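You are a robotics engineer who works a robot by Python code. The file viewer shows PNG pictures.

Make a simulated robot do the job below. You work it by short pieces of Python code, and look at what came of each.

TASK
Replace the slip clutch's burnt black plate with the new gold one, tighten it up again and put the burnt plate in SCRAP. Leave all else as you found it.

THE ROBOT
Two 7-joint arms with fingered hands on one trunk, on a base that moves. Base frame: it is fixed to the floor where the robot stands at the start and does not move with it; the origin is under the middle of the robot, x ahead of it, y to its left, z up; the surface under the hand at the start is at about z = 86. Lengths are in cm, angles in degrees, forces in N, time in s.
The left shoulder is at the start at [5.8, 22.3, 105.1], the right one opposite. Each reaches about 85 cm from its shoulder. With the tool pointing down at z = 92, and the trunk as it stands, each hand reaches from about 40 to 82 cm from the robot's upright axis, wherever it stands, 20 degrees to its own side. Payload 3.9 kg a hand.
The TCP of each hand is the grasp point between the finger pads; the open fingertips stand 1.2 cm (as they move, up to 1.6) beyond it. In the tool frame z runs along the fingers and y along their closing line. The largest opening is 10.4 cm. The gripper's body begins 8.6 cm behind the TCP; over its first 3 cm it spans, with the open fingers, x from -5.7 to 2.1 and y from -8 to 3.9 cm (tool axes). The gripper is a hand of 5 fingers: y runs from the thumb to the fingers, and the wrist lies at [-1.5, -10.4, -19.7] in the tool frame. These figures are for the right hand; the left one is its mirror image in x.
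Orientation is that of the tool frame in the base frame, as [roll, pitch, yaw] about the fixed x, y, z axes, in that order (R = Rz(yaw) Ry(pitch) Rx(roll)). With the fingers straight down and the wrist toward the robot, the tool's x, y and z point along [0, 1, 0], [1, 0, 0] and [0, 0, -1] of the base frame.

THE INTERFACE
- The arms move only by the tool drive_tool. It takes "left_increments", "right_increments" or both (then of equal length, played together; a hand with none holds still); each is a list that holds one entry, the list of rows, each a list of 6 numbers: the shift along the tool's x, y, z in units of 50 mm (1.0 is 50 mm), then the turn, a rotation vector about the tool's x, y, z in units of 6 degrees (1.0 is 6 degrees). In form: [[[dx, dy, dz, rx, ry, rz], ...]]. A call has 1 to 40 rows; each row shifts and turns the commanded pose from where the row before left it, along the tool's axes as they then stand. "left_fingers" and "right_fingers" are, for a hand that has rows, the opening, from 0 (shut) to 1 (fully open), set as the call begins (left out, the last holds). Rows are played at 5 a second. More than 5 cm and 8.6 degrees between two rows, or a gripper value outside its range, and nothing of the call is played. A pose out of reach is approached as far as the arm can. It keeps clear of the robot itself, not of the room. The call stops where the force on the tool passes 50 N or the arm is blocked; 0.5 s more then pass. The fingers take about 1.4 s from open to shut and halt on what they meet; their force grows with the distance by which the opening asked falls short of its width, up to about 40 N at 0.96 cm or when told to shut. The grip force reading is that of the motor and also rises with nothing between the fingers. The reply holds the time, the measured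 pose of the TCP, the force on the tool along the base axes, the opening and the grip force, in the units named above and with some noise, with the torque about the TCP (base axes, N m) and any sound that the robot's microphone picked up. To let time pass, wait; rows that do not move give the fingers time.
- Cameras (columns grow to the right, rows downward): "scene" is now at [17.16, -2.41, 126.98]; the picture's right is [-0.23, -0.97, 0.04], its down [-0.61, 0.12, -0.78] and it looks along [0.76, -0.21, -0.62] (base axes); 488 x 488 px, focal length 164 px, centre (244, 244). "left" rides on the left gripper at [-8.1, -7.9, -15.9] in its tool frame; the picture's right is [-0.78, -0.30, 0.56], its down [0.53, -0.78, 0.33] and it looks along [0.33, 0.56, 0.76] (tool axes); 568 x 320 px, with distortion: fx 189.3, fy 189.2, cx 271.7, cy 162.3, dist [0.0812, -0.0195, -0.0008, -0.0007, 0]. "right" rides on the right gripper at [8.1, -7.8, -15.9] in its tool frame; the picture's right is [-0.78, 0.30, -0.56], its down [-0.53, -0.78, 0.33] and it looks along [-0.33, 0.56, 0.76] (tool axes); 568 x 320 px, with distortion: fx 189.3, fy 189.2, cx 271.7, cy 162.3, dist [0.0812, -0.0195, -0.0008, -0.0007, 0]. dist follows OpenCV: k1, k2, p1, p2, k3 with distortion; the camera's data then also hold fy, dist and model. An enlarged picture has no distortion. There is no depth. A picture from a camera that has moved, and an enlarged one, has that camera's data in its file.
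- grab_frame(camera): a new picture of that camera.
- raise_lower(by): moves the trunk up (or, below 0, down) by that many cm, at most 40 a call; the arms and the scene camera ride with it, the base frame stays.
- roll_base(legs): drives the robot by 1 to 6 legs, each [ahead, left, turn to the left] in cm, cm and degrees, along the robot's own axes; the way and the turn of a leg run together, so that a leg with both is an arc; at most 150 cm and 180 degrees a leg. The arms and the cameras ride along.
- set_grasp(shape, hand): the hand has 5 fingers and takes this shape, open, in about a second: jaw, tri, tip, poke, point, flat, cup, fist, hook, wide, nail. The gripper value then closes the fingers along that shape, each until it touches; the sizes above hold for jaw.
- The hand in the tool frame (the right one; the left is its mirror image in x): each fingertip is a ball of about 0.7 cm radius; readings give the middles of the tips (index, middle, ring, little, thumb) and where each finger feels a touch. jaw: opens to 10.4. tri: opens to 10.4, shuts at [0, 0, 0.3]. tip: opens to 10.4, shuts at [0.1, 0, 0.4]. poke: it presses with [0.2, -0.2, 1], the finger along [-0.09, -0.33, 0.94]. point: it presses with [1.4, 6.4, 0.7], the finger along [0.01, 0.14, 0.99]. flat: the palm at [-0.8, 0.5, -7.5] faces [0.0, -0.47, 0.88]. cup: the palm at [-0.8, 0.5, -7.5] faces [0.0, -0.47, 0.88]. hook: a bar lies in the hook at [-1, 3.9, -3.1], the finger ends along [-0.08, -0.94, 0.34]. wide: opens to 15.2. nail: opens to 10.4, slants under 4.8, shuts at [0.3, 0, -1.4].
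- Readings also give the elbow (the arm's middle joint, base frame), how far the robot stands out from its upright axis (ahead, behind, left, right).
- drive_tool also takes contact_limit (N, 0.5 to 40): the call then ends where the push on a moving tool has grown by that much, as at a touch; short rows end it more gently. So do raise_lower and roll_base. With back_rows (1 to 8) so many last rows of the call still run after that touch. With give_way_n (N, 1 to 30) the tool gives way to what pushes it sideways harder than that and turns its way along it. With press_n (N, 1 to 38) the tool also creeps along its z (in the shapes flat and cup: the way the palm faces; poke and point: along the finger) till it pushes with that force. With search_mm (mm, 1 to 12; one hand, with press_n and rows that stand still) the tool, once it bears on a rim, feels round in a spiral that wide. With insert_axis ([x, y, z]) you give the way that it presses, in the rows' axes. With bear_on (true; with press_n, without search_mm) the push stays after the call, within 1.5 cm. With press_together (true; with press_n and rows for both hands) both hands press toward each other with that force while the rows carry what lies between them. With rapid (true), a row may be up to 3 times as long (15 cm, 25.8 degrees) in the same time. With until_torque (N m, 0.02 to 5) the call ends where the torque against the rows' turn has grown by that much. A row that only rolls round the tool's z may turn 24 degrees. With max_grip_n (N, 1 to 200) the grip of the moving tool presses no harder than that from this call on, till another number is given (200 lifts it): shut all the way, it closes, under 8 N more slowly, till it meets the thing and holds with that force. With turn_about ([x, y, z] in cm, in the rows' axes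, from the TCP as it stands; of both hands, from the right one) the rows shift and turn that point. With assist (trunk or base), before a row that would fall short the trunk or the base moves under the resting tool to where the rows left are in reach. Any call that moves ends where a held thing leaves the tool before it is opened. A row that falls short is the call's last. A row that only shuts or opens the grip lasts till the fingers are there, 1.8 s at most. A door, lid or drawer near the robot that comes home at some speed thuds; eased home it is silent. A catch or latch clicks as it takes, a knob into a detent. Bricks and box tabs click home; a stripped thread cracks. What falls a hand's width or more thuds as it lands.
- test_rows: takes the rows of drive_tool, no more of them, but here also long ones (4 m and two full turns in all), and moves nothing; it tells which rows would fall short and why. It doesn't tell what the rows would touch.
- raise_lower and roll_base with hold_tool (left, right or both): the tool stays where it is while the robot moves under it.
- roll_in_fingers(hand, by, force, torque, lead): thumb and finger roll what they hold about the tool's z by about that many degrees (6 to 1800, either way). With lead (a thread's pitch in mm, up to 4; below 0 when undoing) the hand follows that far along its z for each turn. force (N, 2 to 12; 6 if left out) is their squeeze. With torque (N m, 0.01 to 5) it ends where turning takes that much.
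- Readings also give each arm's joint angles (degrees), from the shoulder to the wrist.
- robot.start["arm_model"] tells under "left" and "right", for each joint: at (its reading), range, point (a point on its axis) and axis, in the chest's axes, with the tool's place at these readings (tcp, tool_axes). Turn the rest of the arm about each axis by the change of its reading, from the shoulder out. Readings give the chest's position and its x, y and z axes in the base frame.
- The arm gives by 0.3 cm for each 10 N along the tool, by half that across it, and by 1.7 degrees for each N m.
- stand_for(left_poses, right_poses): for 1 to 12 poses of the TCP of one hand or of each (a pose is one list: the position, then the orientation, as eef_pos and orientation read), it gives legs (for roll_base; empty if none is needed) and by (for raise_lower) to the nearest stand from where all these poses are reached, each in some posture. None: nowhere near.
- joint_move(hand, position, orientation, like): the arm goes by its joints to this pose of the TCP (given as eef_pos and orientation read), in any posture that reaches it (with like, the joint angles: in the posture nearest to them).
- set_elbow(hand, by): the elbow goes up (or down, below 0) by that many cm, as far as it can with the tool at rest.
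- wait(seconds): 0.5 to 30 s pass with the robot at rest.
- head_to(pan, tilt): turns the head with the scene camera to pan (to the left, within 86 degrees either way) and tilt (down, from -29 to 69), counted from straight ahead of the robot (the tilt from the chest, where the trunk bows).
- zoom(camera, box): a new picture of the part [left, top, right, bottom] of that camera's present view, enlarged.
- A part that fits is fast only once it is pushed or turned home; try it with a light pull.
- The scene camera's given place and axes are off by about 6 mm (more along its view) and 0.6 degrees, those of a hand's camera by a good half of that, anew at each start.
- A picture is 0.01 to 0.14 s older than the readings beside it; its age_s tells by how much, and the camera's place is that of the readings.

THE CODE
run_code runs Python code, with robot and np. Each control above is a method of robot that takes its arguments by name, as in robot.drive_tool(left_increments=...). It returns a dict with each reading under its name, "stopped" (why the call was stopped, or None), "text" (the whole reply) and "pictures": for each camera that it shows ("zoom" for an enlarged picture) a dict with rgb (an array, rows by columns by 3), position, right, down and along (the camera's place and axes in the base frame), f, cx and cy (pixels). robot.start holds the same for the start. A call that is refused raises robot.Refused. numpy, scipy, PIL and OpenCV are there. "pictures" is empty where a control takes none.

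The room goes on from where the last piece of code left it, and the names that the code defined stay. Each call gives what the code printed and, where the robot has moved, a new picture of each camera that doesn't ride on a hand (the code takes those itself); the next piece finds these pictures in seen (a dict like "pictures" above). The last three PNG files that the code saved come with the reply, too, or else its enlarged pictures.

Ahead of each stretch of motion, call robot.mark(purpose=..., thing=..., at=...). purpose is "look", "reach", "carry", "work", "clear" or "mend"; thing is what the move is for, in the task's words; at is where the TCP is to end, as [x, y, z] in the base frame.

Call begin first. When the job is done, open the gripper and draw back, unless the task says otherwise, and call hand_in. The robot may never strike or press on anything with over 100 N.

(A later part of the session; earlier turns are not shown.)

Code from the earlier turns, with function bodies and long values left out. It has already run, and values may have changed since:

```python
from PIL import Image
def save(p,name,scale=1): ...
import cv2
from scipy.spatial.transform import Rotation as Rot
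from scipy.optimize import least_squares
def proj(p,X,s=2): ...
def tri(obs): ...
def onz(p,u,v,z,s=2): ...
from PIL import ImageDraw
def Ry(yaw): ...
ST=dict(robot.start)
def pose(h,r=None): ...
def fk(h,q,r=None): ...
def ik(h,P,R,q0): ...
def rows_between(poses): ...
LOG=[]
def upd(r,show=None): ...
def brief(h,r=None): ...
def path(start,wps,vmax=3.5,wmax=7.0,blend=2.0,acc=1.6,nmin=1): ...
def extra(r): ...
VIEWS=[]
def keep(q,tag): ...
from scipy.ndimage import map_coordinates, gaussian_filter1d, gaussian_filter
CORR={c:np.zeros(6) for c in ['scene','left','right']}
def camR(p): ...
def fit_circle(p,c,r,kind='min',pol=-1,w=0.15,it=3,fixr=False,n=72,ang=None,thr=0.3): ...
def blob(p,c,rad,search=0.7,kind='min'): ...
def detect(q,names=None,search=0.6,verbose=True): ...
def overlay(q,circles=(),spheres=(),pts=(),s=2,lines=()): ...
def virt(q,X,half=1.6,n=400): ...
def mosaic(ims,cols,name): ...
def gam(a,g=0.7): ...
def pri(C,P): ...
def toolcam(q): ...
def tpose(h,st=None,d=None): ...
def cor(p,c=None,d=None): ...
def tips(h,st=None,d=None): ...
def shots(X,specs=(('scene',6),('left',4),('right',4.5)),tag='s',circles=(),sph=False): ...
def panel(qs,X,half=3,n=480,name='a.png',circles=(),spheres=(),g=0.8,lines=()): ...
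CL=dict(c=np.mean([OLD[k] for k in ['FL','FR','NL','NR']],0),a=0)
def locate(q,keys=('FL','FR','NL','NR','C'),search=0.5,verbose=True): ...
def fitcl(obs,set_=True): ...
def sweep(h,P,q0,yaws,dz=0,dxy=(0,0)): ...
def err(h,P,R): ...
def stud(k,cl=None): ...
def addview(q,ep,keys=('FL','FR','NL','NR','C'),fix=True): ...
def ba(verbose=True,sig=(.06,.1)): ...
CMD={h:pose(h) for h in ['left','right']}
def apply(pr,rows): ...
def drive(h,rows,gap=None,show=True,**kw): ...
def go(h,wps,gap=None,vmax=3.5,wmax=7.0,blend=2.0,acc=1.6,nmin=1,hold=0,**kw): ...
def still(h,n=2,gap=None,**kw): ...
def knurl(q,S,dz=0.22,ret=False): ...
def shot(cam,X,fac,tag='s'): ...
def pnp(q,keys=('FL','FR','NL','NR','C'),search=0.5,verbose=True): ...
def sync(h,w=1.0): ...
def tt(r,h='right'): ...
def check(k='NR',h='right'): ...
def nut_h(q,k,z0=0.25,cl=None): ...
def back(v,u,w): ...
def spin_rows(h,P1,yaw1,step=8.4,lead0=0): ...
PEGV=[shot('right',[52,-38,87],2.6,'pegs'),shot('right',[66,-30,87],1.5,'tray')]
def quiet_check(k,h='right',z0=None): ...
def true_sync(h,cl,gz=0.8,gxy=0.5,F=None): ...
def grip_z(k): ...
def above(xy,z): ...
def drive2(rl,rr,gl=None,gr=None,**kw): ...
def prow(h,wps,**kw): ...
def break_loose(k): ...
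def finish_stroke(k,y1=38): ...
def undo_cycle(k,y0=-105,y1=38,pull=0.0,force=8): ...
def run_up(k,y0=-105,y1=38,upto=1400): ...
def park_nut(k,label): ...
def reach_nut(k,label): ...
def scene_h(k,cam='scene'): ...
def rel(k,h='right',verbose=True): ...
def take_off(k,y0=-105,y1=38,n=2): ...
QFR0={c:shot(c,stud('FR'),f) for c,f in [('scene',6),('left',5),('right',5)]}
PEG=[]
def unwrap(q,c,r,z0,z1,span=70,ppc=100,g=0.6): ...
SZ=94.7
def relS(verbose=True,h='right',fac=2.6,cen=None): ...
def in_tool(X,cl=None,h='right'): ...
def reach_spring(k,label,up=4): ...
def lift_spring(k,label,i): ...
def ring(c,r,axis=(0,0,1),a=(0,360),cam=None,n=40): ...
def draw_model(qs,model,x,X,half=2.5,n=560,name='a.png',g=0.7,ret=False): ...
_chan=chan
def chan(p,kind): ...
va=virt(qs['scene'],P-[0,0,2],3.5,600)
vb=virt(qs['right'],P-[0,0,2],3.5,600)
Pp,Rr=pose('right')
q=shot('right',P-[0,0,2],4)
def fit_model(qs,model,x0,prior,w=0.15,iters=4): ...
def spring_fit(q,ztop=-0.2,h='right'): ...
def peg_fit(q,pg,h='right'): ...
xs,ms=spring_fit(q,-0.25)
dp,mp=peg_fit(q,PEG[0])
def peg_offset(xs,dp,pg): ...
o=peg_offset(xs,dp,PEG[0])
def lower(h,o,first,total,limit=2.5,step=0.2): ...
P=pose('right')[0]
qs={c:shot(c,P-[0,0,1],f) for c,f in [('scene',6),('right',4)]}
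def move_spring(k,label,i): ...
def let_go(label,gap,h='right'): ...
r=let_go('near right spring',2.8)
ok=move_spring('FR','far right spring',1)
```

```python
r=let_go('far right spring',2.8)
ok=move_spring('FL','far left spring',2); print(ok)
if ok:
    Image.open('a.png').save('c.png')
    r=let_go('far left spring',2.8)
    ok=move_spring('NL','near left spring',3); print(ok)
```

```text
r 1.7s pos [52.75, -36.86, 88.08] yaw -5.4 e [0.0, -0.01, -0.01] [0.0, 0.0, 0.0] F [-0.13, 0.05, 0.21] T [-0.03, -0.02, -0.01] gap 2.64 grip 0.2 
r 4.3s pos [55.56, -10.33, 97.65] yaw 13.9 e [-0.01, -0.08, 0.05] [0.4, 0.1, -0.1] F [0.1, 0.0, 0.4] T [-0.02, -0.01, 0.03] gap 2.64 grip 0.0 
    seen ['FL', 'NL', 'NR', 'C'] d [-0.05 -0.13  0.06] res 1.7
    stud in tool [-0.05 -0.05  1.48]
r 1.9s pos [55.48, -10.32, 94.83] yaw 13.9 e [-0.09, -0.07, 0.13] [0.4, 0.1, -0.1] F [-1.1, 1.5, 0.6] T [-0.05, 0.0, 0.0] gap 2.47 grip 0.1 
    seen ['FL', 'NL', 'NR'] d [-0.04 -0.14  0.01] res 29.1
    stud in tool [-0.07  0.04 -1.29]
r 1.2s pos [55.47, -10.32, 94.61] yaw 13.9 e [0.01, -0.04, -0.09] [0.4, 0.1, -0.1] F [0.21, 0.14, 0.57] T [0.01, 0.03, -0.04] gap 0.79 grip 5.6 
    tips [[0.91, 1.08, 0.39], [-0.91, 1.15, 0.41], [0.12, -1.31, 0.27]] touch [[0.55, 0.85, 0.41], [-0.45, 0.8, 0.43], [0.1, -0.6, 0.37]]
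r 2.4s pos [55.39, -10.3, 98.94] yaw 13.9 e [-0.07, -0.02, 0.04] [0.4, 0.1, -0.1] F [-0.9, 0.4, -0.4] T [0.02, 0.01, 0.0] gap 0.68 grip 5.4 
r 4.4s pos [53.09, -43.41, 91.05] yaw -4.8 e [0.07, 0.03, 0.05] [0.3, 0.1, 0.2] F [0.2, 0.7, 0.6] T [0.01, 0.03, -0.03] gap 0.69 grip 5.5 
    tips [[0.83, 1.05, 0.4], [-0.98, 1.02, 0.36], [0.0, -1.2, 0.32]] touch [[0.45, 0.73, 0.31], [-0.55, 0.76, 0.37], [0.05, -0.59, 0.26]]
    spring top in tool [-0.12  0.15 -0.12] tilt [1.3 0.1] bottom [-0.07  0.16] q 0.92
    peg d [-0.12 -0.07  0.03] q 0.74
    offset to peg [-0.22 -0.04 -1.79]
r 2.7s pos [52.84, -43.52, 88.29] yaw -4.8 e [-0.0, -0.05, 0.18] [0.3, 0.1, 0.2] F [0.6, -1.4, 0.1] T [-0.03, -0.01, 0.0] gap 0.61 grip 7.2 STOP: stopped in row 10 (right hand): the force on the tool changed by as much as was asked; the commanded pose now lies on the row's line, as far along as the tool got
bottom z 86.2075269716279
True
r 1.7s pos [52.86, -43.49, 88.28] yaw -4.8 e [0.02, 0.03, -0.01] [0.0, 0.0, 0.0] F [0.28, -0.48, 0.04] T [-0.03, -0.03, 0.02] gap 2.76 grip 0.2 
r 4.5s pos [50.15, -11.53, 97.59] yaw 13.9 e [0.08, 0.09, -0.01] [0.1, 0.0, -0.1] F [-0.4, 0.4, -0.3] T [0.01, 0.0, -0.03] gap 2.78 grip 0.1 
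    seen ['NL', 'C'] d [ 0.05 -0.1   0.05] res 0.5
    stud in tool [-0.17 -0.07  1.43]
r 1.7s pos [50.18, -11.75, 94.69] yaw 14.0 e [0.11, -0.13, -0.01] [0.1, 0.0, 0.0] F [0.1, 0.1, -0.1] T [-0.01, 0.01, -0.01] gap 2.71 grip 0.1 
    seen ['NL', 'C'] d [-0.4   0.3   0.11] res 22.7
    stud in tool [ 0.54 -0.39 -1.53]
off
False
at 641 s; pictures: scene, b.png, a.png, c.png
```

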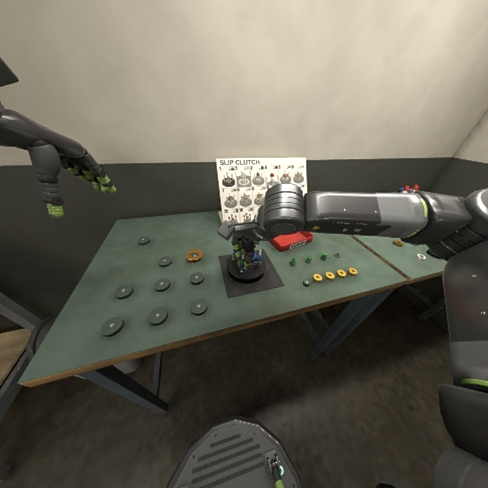

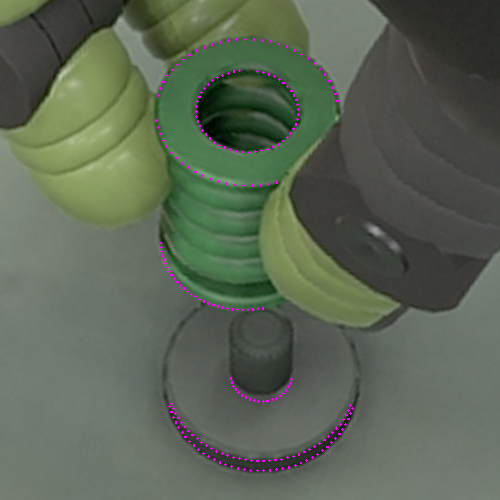

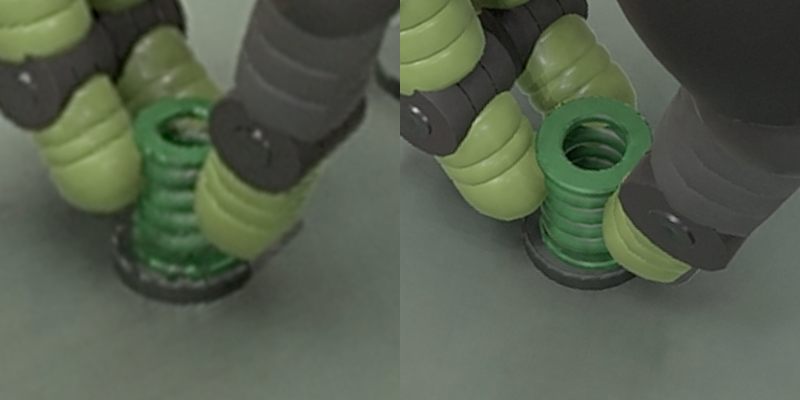

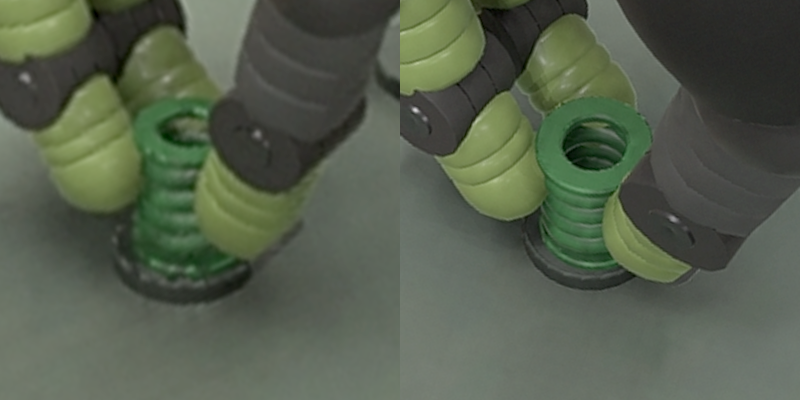

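```python
S=stud('NL'); CMD['right']=(above(S,SZ),CMD['right'][1])
T=tips('right'); qs={c:shot(c,S-[0,0,1.5],f) for c,f in [('scene',6),('left',5),('right',4)]}
panel(qs,S-[0,0,1.5],half=3,n=480,g=0.7,circles=[(S,.31),(above(S,94.82),.84),(stud('C'),.5)])
```

```text
at 641 s; pictures: a.png
```

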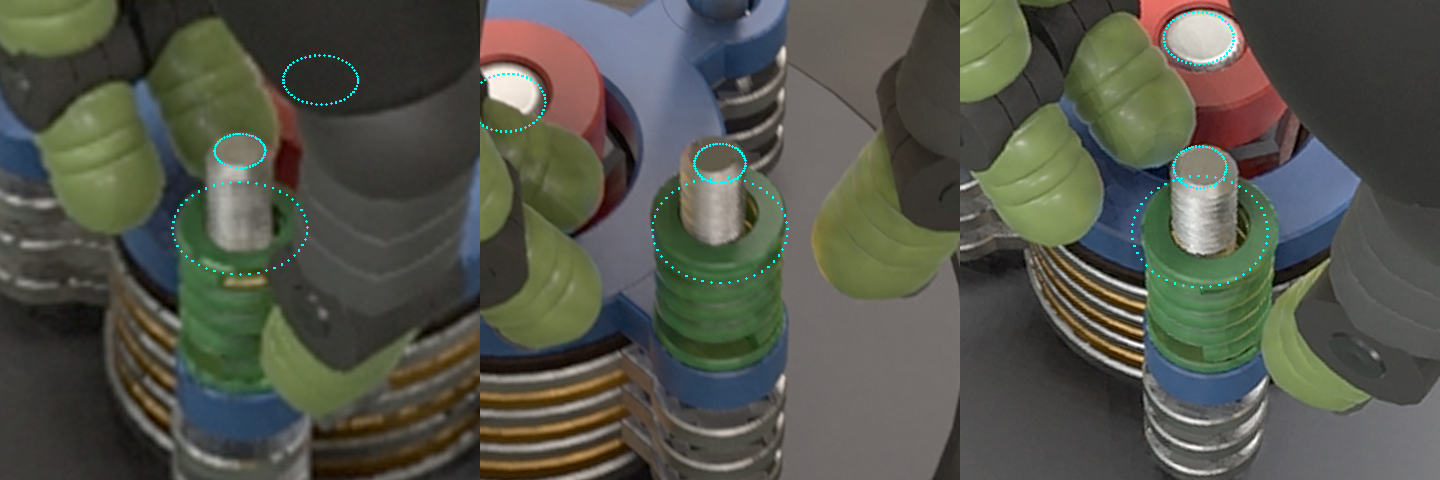

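```python
k='NL'; i=3
if lift_spring(k,'near left spring',i):
    P=pose('right')[0]; q=shot('right',P-[0,0,2],4); xs,ms=spring_fit(q,-0.22); dp,mp=peg_fit(q,PEG[i])
    draw_model({'right':q},lambda x:ms(xs)+mp(dp),None,P-[0,0,2],n=500,name='b.png')
    o=peg_offset(xs,dp,PEG[i])
    if np.abs(o[:2]).max()<0.5:
        r=lower('right',o*0.8,-o[2]-0.3,-o[2]+0.8+0.25)
        P=pose('right')[0]; zb=P[2]-xs[2]-2.2; print('bottom z',zb)
        panel({c:shot(c,P-[0,0,1],f) for c,f in [('scene',6),('right',4)]},P-[0,0,1],half=3,n=400,g=0.7)
qcl=shot('scene',CL['c']-[0,0,2.5],6); save(qcl,'c.png',2)
```

```text
r 1.2s pos [50.04, -11.74, 94.64] yaw 14.0 e [0.09, -0.1, -0.06] [0.1, 0.0, 0.0] F [-0.27, 0.17, 0.13] T [0.02, -0.03, 0.02] gap 1.0 grip 5.4 
    tips [[0.88, 1.2, 0.36], [-0.9, 1.25, 0.42], [-0.05, -1.17, 0.29]] touch [[0.45, 0.81, 0.36], [-0.54, 0.8, 0.37], [-0.19, -0.6, 0.3]]
r 2.2s pos [49.99, -11.64, 98.91] yaw 14.0 e [0.04, 0.0, 0.01] [0.1, 0.0, 0.0] F [0.4, -0.1, 1.0] T [0.0, -0.01, 0.01] gap 0.96 grip 6.1 
r 4.8s pos [53.29, -49.85, 91.05] yaw -5.0 e [-0.04, 0.12, 0.05] [-0.0, -0.3, 0.0] F [0.9, 0.0, -0.7] T [-0.01, 0.03, 0.0] gap 0.92 grip 7.7 
    tips [[0.91, 1.08, 0.46], [-0.88, 1.2, 0.33], [0.08, -1.23, 0.39]] touch [[0.58, 0.67, 0.4], [-0.64, 0.73, 0.32], [-0.09, -0.58, 0.29]]
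    spring top in tool [ 0.11  0.15 -0.22] tilt [-2.3 -0.5] bottom [0.02 0.13] q 0.88
    peg d [-0.15  0.06  0.03] q 0.74
    offset to peg [-0.14 -0.08 -1.89]
r 3.0s pos [53.08, -50.02, 88.3] yaw -5.0 e [-0.13, 0.01, 0.24] [-0.0, -0.3, 0.0] F [-0.5, 0.1, 0.4] T [0.03, 0.01, 0.05] gap 0.91 grip 7.8 STOP: stopped in row 11 (right hand): the force on the tool changed by as much as was asked; the commanded pose now lies on the row's line, as far along as the tool got
bottom z 86.32007992498312
at 652 s; pictures: scene, b.png, a.png, c.png
```

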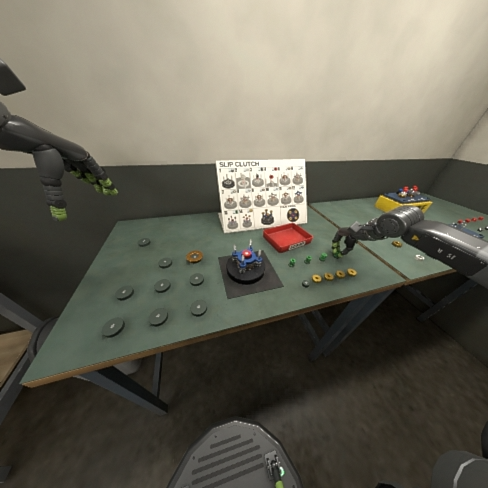

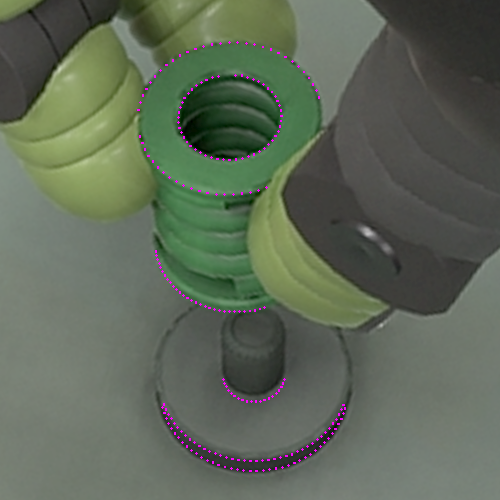

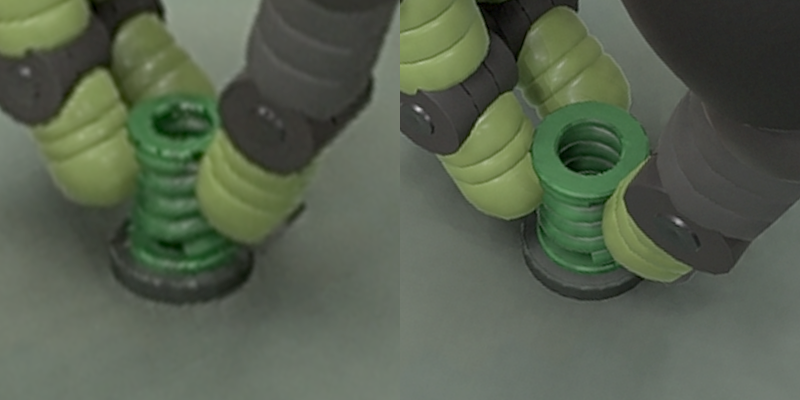

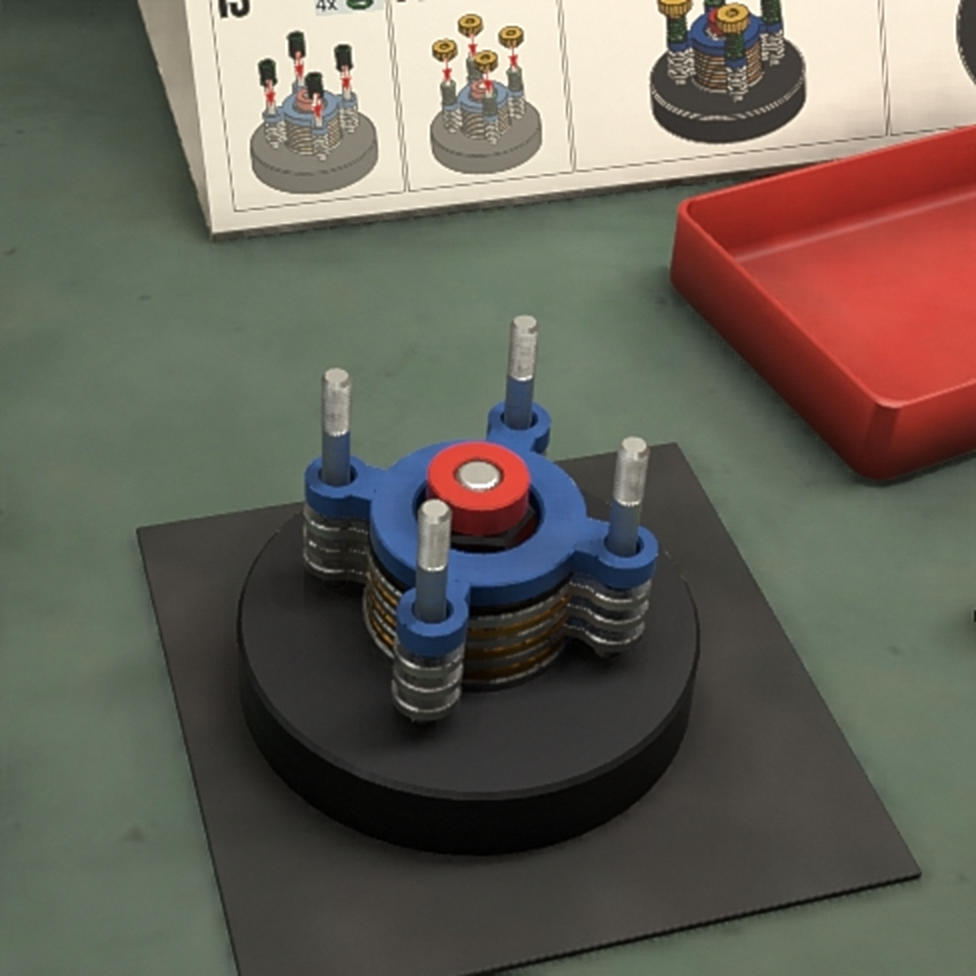

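```python
v=[q for q in VIEWS if q['tag']=='p1']; print([(q['cam'],q['f']) for q in v])
st=v[0]['st']; P,R=tpose('right',st)
for nme,a,b in [('middle DIP hub',(724,338),(1079,205))]:
    X,e=tri([(cor(v[0]),*a),(cor(v[1]),*b)]); print(nme,R.T@(X-P),e)
P,R=pose('right'); T=tips('right')
qs={c:shot(c,P+[0,0,3],f) for c,f in [('scene',6),('right',2.5)]}
VA={c:virt(qs[c],P+[0,0,3],5,700) for c in qs}
ims=[]
for c in qs:
    I=Image.fromarray(gam(VA[c]['rgb'],.55)); d=ImageDraw.Draw(I,'RGBA')
    for k in range(0,700,100): d.line([k,0,k,700],fill=(0,255,255,60)); d.line([0,k,700,k],fill=(0,255,255,60))
    for X in T:
        u,w=proj(VA[c],X,1); d.ellipse([u-3,w-3,u+3,w+3],fill=(255,0,255))
    ims.append(I)
mosaic(ims,2,'a.png'); print(ST['right_fingertips'])
qt=shot('scene',[65,-33,87],5); save(qt,'b.png',1.5); save(PEGV[1],'c.png',2)
```

```text
[('right', 346.0), ('left', 422.3), ('scene', 975.0), ('right', 575.5), ('right', 428.4), ('right', 772.5)]
middle DIP hub [-0.205  0.303 -3.042] [0.07 0.07]
[[0.91, 1.08, 0.46], [-0.88, 1.2, 0.33], [-2.42, -0.33, -6.58], [-3.66, -0.5, -6.94], [-0.05, -1.17, 0.3]]
at 652 s; pictures: a.png, b.png, c.png
```

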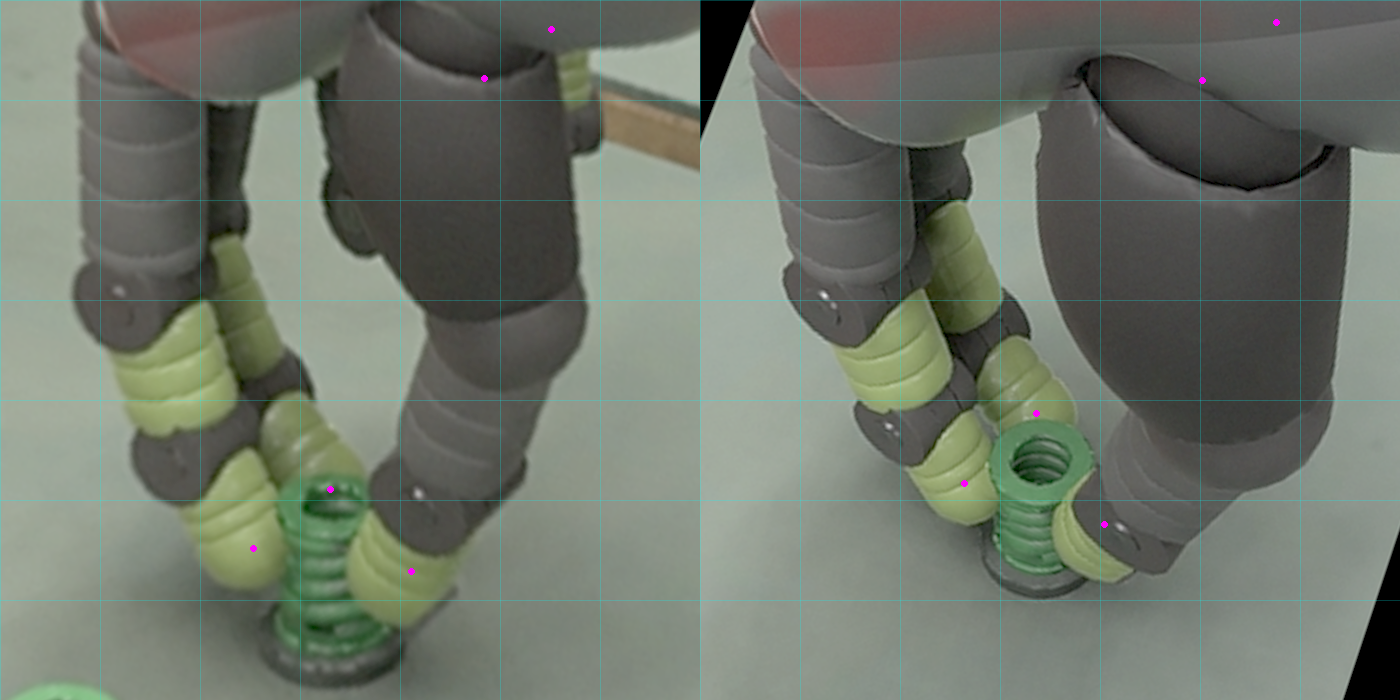

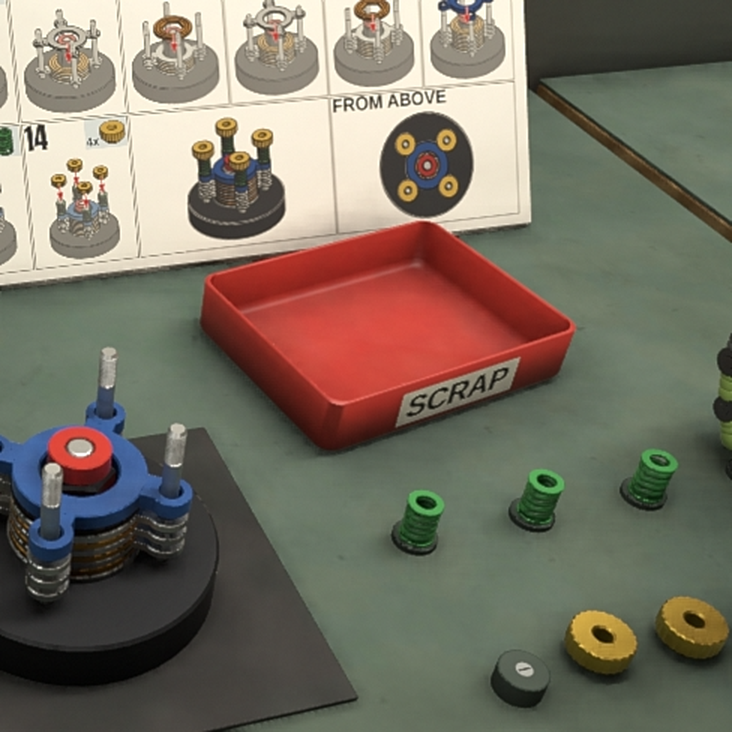

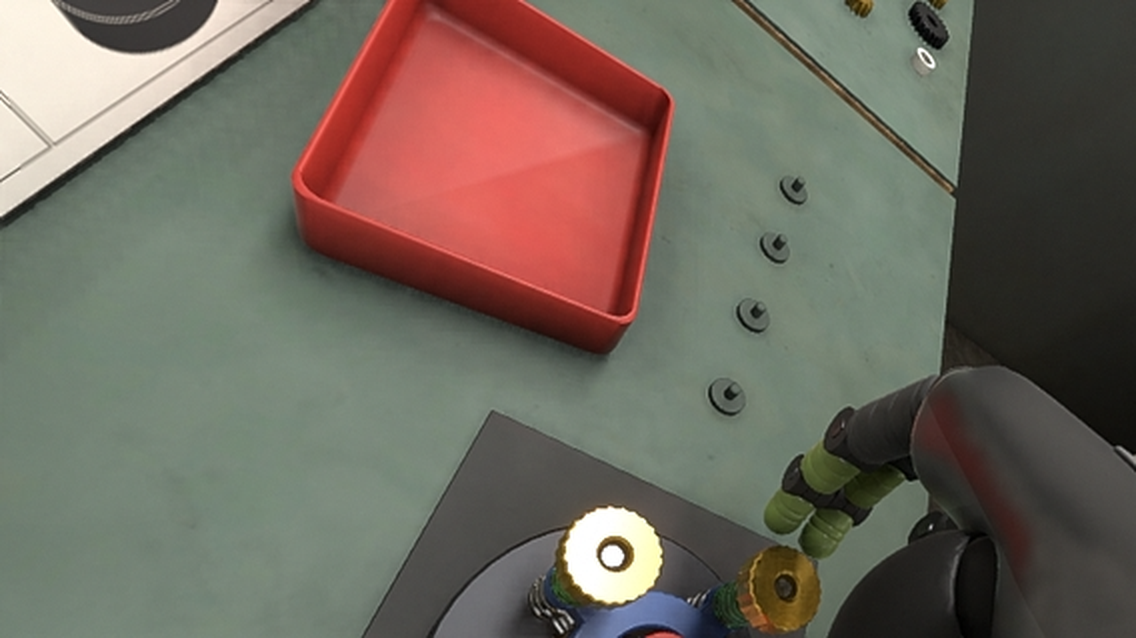

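```python
def toolplane(q,h,x,yr=(-6,6),zr=(-9,2),ppc=70,g=.5):
    P,R=pose(h,q['st']); p=cor(q); y=np.linspace(*yr,int((yr[1]-yr[0])*ppc)); z=np.linspace(*zr,int((zr[1]-zr[0])*ppc)); Y,Zz=np.meshgrid(y,z)
    X=P+np.stack([np.full(Y.shape,x),Y,Zz],-1)@R.T; uv=(proj(p,X,1)-.5).astype(np.float32)
    I=Image.fromarray(gam(cv2.remap(p['rgb'],uv[...,0],uv[...,1],cv2.INTER_CUBIC),g)); d=ImageDraw.Draw(I,'RGBA')
    for a in range(yr[0],yr[1]): d.line([(a-yr[0])*ppc,0,(a-yr[0])*ppc,I.height],fill=(0,255,255,60)); d.text(((a-yr[0])*ppc+2,2),str(a),fill=(255,255,0))
    for a in range(zr[0],zr[1]): d.line([0,(a-zr[0])*ppc,I.width,(a-zr[0])*ppc],fill=(0,255,255,60)); d.text((2,(a-zr[0])*ppc+2),str(a),fill=(255,255,0))
    return I
q=QFR0['scene']; print(q['st']['right_fingertips'])
mosaic([toolplane(q,'right',-4.5),toolplane(q,'right',-3.4)],2,'a.png')
for nme,a,b in [('NL',(337,403),(630,319)),('NR',(574,326),(671,98)),('FL',(208,277),(298,179))]:
    print(nme,tri([(cor(qt),a[0]/1.5*2,a[1]/1.5*2),(cor(PEGV[1]),*b)]))
print(onz(cor(qt),428,223,89.0,1.5))
```

```text
[[0.95, 2.5, 0.39], [-0.89, 2.53, 0.42], [-2.49, -0.69, -5.52], [-3.65, -0.88, -6.17], [-0.02, -2.59, 0.28]]
NL (array([ 59.221, -28.785,  89.507]), array([0.076, 0.076]))
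NR (array([ 62.961, -44.5  ,  89.534]), array([0.044, 0.044]))
FL (array([ 71.335, -26.079,  89.538]), array([0.093, 0.093]))
[ 75.506 -42.13   89.   ]
at 652 s; pictures: a.png
```

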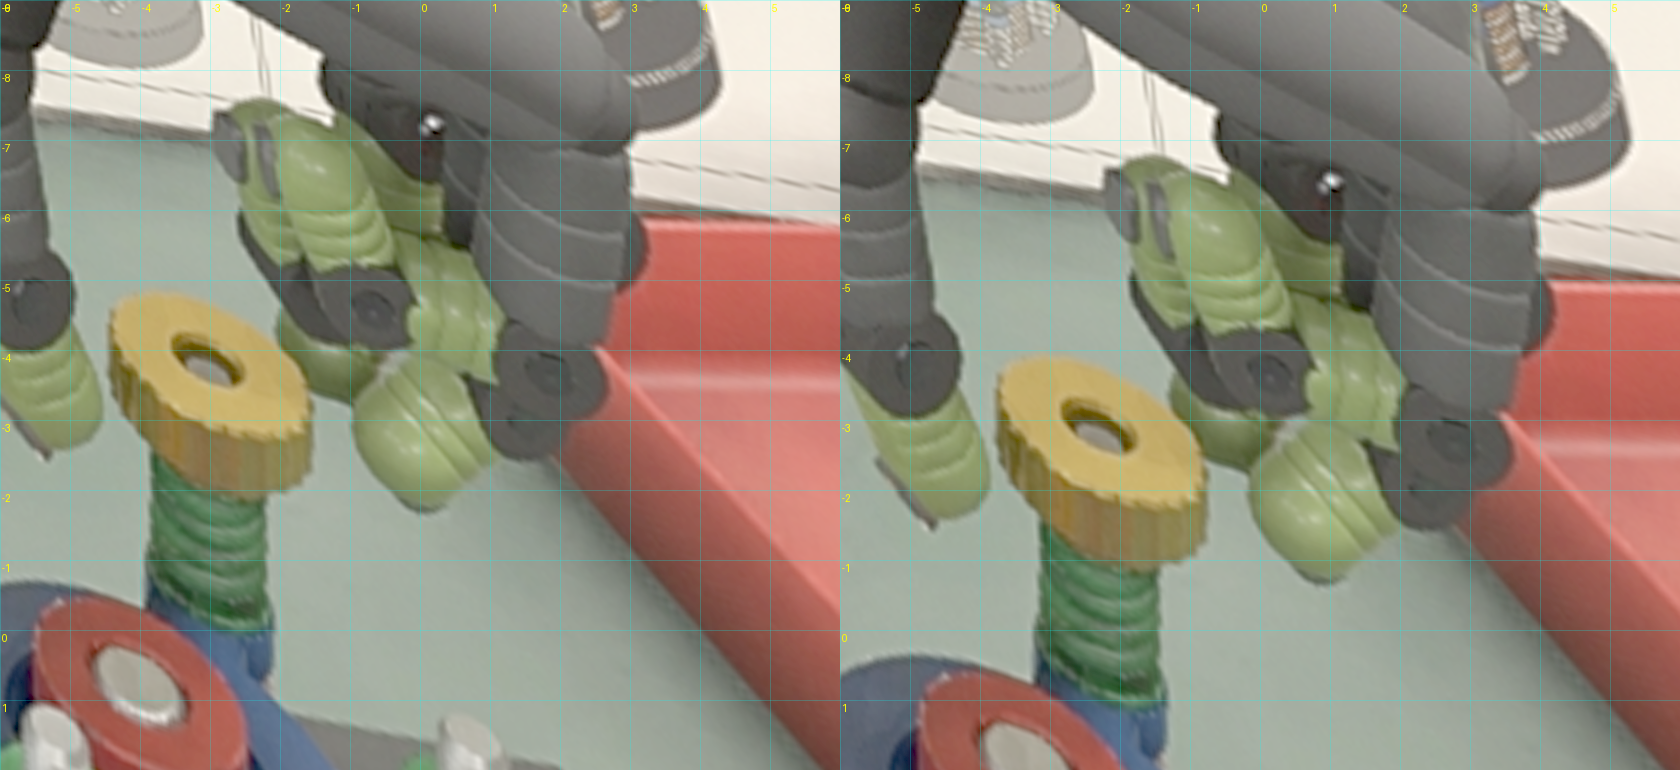

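```python
TRAY=np.array([67.15,-35.3]); 
def Rt(yaw,tilt): return Ry(yaw)@Rot.from_euler('y',tilt,degrees=True).as_matrix()
def tcp_for(G,R,z=0.35,y=0.0): return np.array(G)-R@np.array([0,y,z])
RB=Rt(CL['a'],10); GB=above(CL['c'],92.28)
CMD['left']=pose('left')
PB=tcp_for(GB,RB)
wl=[(np.array([54,2,108.]),Rt(2,4)),(PB+[0,0,9.5],RB),(PB+[0,0,6],RB)]
rl=prow('left',wl,blend=5,vmax=3.2,acc=1.0)
t=robot.test_rows(left_increments=[rl+rows_between([(PB+[0,0,6],RB),(PB,RB)])]); print(t['text'][:300])
r=let_go('near left spring',3.0)
robot.mark(purpose='reach',thing='blue pressure plate of the slip clutch',at=[float(x) for x in PB])
r=upd(robot.set_grasp(shape='tri',hand='left')); print(r['left_fingertips'])
rr=prow('right',[(CMD['right'][0]+[0,0,4],CMD['right'][1]),(np.array([53,-46,98.]),Ry(0))],vmax=2,acc=.8)
r=drive2(rl,rr,gl=6.9); print(r['left_fingertips'],r['left_joint angles'])
ql=shot('left',CL['c']-[0,0,1],2.4); save(ql,'a.png',2); qs_=shot('scene',CL['c']+[0,0,1],5); save(qs_,'b.png',1.6)
```

```text
every row is in reach
left fingertips at the last pose, as now bent (base frame): [[59.3, -12.6, 92.2], [59.0, -10.9, 92.4], [58.7, -9.3, 93.0], [58.1, -8.3, 95.2], [47.8, -14.8, 92.3]]
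r 1.7s pos [53.19, -50.06, 88.25] yaw -5.0 e [0.11, -0.04, -0.05] [0.0, 0.0, 0.0] F [0.19, -0.07, 0.2] T [0.02, -0.01, -0.04] gap 2.87 grip 0.0 
[[-0.77, 5.8, 0.23], [0.94, 5.94, 0.4], [2.61, -0.76, -4.99], [3.58, -0.9, -5.46], [0.01, -5.88, 0.24]]
l pos [ 53.68 -13.37  98.7 ] yaw 13.7 e [0.16 0.37 0.08] F [0.4, 0.1, -0.2] gap 7.2 
r pos [ 53.12 -46.2   97.98] yaw -0.4 e [ 0.12 -0.2  -0.02] F [0.1, 0.6, 0.2] gap 2.87 
[[-0.83, 4.12, 0.35], [0.86, 4.26, 0.35], [2.47, -0.71, -5.46], [3.58, -0.86, -6.11], [-0.01, -4.12, 0.39]] [120.7, -15.9, -93.8, 60.1, -105.0, 99.1, -97.5]
at 659 s; pictures: scene, a.png, b.png
```

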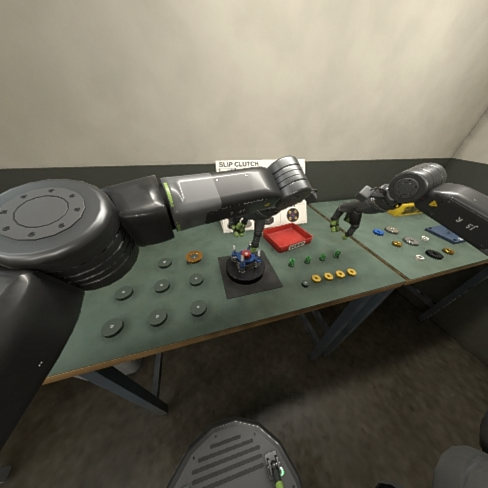

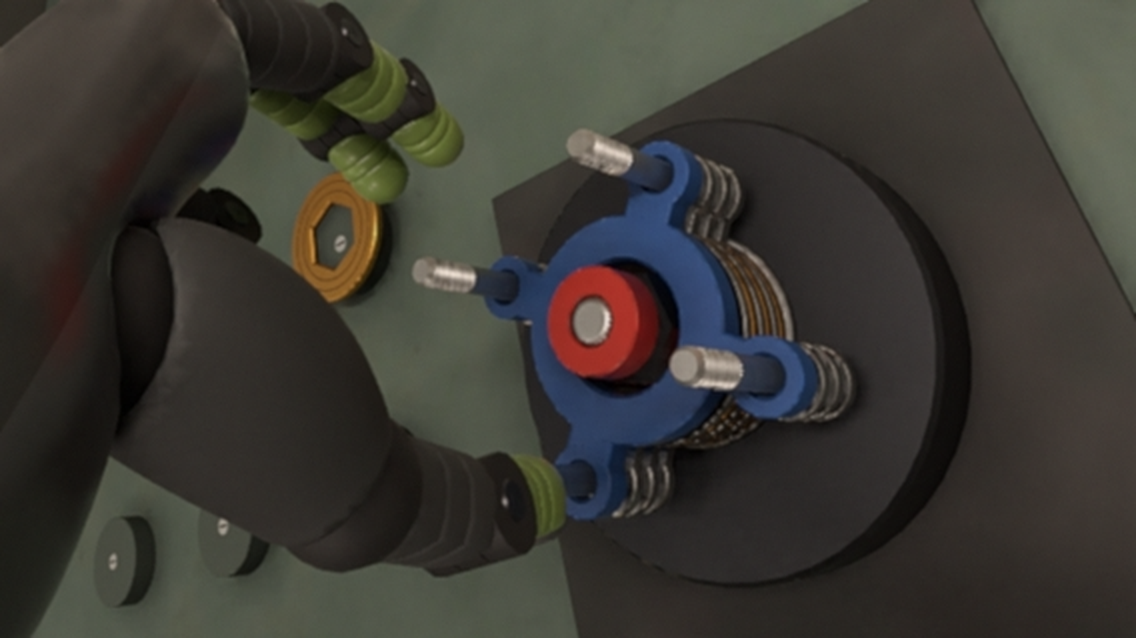

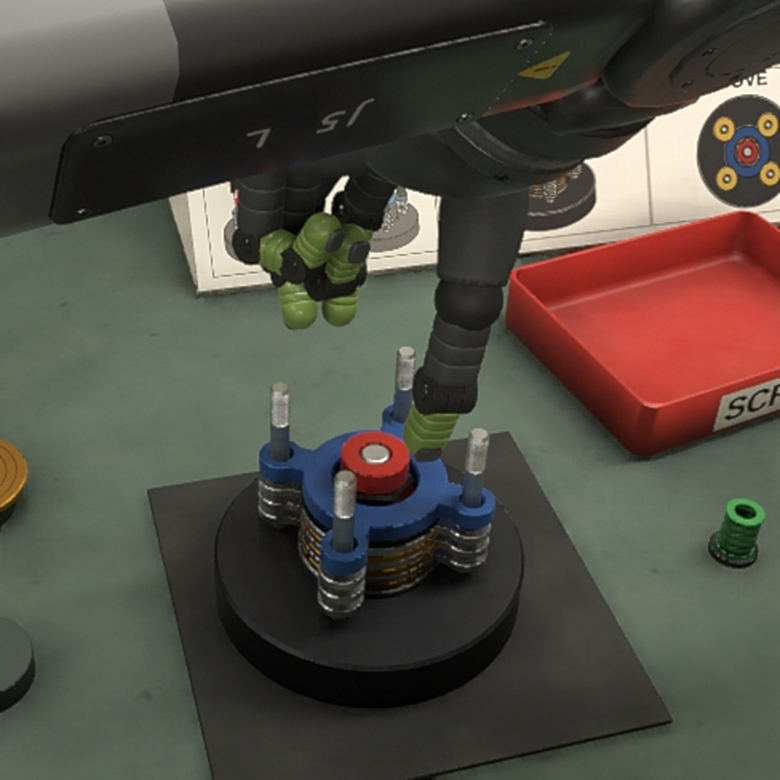

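```python
T=tips('left'); ims=[]; FTL={}
for fi in (0,1,4):
    for cam,fac in [('scene',6),('left',5)]:
        q=shot(cam,T[fi],fac); v=virt(q,T[fi],1.6,400); FTL[fi,cam]=v; v2=dict(v); v2['rgb']=gam(v['rgb'])
        I=overlay(v2,spheres=[(T[fi],.66 if fi<4 else .8)],s=1); d=ImageDraw.Draw(I,'RGBA')
        for k in range(0,400,50): d.line([k,0,k,400],fill=(0,255,255,50)); d.line([0,k,400,k],fill=(0,255,255,50))
        ims.append(I)
mosaic([ims[i] for i in (0,2,4,1,3,5)],3,'a.png')
def clutch_model(h,cam,keys=('FL','FR','NL','NR'),blue=True,zb=92.62):
    def model(x):
        cl=dict(c=CL['c']+x[:3],a=CL['a']+x[3]); m=[]
        m.append((h,)+ring(above(cl['c'],93.83+x[2]),1.27,(0,0,1),(100,260),cam,40)+('red',-1))
        m.append((h,)+ring(stud('C',cl),0.52,(0,0,1),(95,265),cam,24)+('min',-1))
        for k in keys:
            m.append((h,)+ring(stud(k,cl)-[0,0,.03],0.36,(0,0,1),(110,250),cam,12)+('red',-1) if False else (h,)+ring(stud(k,cl)-[0,0,.02],0.33,(0,0,1),(115,245),cam,12)+('gray',0))
            S=stud(k,cl); d=(cam-S)*[1,1,0]; d/=np.linalg.norm(d); e=np.cross([0,0,1],d)
            for sg in (1,-1): m.append((h,S+sg*.39*e-np.linspace(.25,1.5,8)[:,None]*[0,0,1.],np.tile(sg*e,(8,1)),'min',-1))
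        return m
    return model
mL=clutch_model('left',cor(ql)['position'],('FL','FR','NR'))
x,qq=fit_model({'left':ql},mL,[0,0,0,0],lambda x:np.r_[x[2]/0.15,x[3]/0.3],w=0.35,iters=6); print(x,qq)
draw_model({'left':ql},mL,x,CL['c']-[0,0,2],half=6,n=900,name='b.png')
```

```text
[ 0.036  0.084  0.051 -0.048] 0.6148648648648649
at 659 s; pictures: a.png, b.png
```

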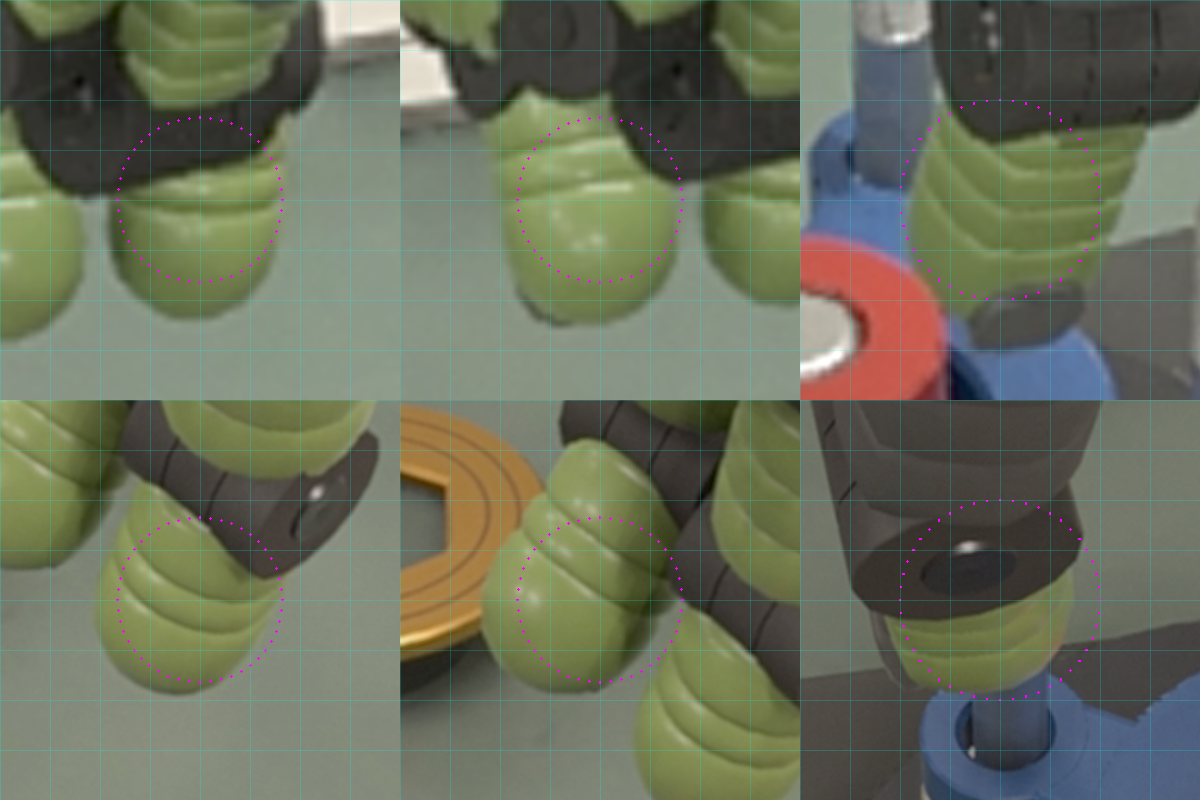

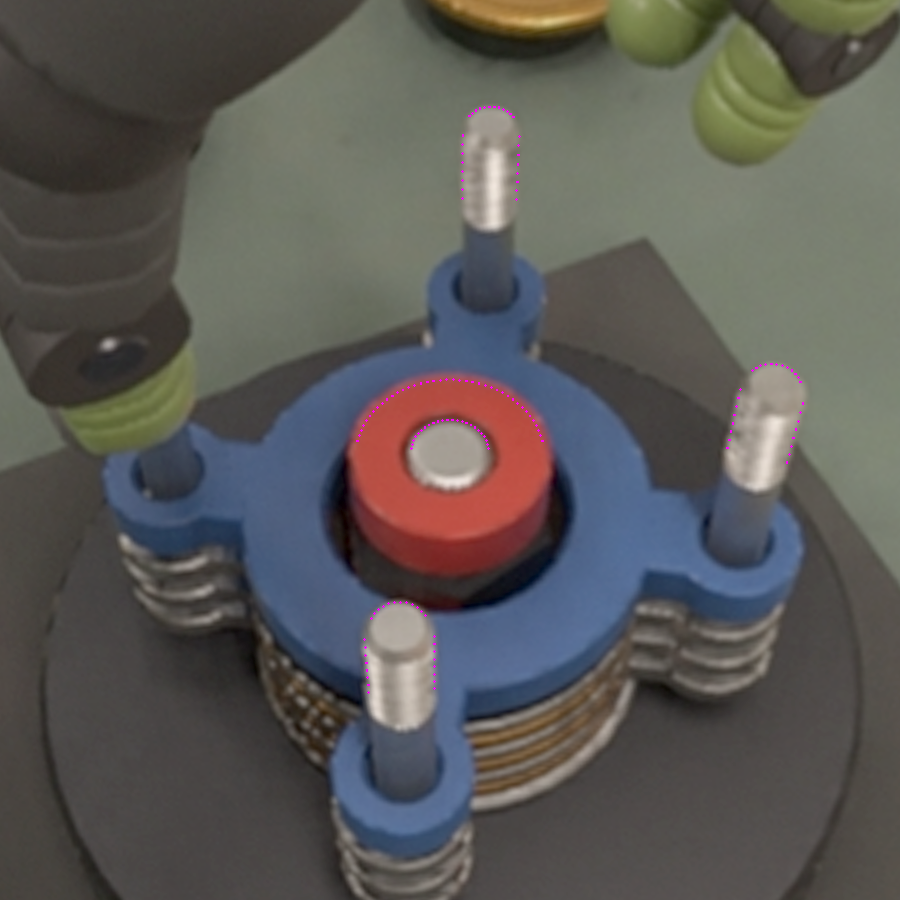

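```python
manL={(0,'scene'):(193,237),(0,'left'):(180,211),(1,'scene'):(191,238),(1,'left'):(167,207),(4,'scene'):(207,222),(4,'left'):(175,192)}
# put the left camera where the clutch says it is, then triangulate with the scene camera
dcl=x[:3].copy(); offs=[]
for fi in (0,1,4):
    vl=dict(FTL[fi,'left']); vl['position']=vl['position']-dcl
    X,e=tri([(FTL[fi,'scene'],2*manL[fi,'scene'][0],2*manL[fi,'scene'][1]),(vl,2*manL[fi,'left'][0],2*manL[fi,'left'][1])]); offs.append(X-T[fi]); print(fi,X,e,X-T[fi])
oo=np.mean(offs,0); print('true tool - reading',oo)
o=locate(qs_); fitcl([o],False)
pl=cor(ql); print('camera shift in its axes',np.array([pl['right'],pl['down'],pl['along']])@(-dcl-oo))
```

```text
0 [ 57.751 -13.042  97.947] [0.005 0.005] [-0.111  0.088 -0.265]
1 [ 57.383 -11.356  98.308] [0.006 0.006] [-0.221  0.123 -0.195]
4 [ 49.438 -14.272  98.268] [0.001 0.001] [-0.225  0.018 -0.046]
true tool - reading [-0.186  0.077 -0.169]
scene {'FR': [56.95, -15.74], 'NR': [51.44, -17.1], 'C': [53.48, -13.68]}
clutch [ 53.496 -13.676  96.11 ] 14.05 maxres 0.017
camera shift in its axes [ 0.016 -0.223 -0.11 ]
at 659 s; pictures: none, as the robot has not moved
```

```python
CORR['left']=CORR['left']+np.r_[np.array([pl['right'],pl['down'],pl['along']])@(-dcl-oo),0,0,0]
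def relM(h,keys,fac=2.4,w=0.3,name=None,z0=0.08):
    q=shot(h,CL['c']-[0,0,1.5],fac); m=clutch_model(h,cor(q)['position'],keys)
    x,qq=fit_model({h:q},m,[0.05,-0.05,z0,0],lambda x:np.r_[(x[2]-z0)/0.08,x[3]/0.3],w=w,iters=6); print('    clutch d',x.round(2),'q %.2f'%qq)
    if name: draw_model({h:q},m,x,CL['c']-[0,0,2],half=6,n=700,name=name)
    return dict(c=CL['c']+x[:3],a=CL['a']+x[3],q=q,qq=qq)
cl=relM('left',('FL','FR','NR')); true_sync('left',cl,gz=.8,gxy=.8)
r=go('left',[(PB+[0,0,4.5],RB),(PB+[0,0,0.05],RB)],vmax=0.9,acc=.6,blend=.7,gap=6.5,contact_limit=4); print(r['left_fingertips'],r.get('left_touch'))
cl=relM('left',('FR','NR'),name='b.png'); P,R=pose('left'); print('plate centre in tool',in_tool(GB,cl,'left'))
T=tips('left')-(cl['c']-CL['c']); print([(t-GB).round(2) for t in T[[0,1,4]]])
panel({'scene':shot('scene',GB+[0,0,2],6)},GB+[0,0,2],half=6,n=900,g=0.6)
```

```text
clutch d [ 0.19 -0.05  0.14 -0.04] q 0.64
l 3.3s pos [53.67, -13.74, 92.95] yaw 13.8 e [0.15, 0.0, 0.28] [0.0, -0.1, -0.2] F [0.1, -0.8, 0.3] T [0.07, -0.03, -0.06] gap 6.79 grip 0.1 STOP: stopped in row 8 (left hand): the force on the tool changed by as much as was asked; the commanded pose now lies on the row's line, as far along as the tool got
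[[-0.78, 3.99, 0.48], [0.94, 4.07, 0.42], [2.47, -0.71, -5.46], [3.58, -0.82, -6.17], [0.05, -4.07, 0.43]] [None, None, [3.13, 2.58, -2.83], None, None]
    clutch d [ 0.13 -0.05  0.15  0.09] q 0.63
plate centre in tool [-0.073 -0.029  0.517]
[array([ 4.07,  0.27, -0.08]), array([3.75, 1.93, 0.28]), array([-3.95, -0.86,  0.1 ])]
at 663 s; pictures: scene, b.png, a.png
```

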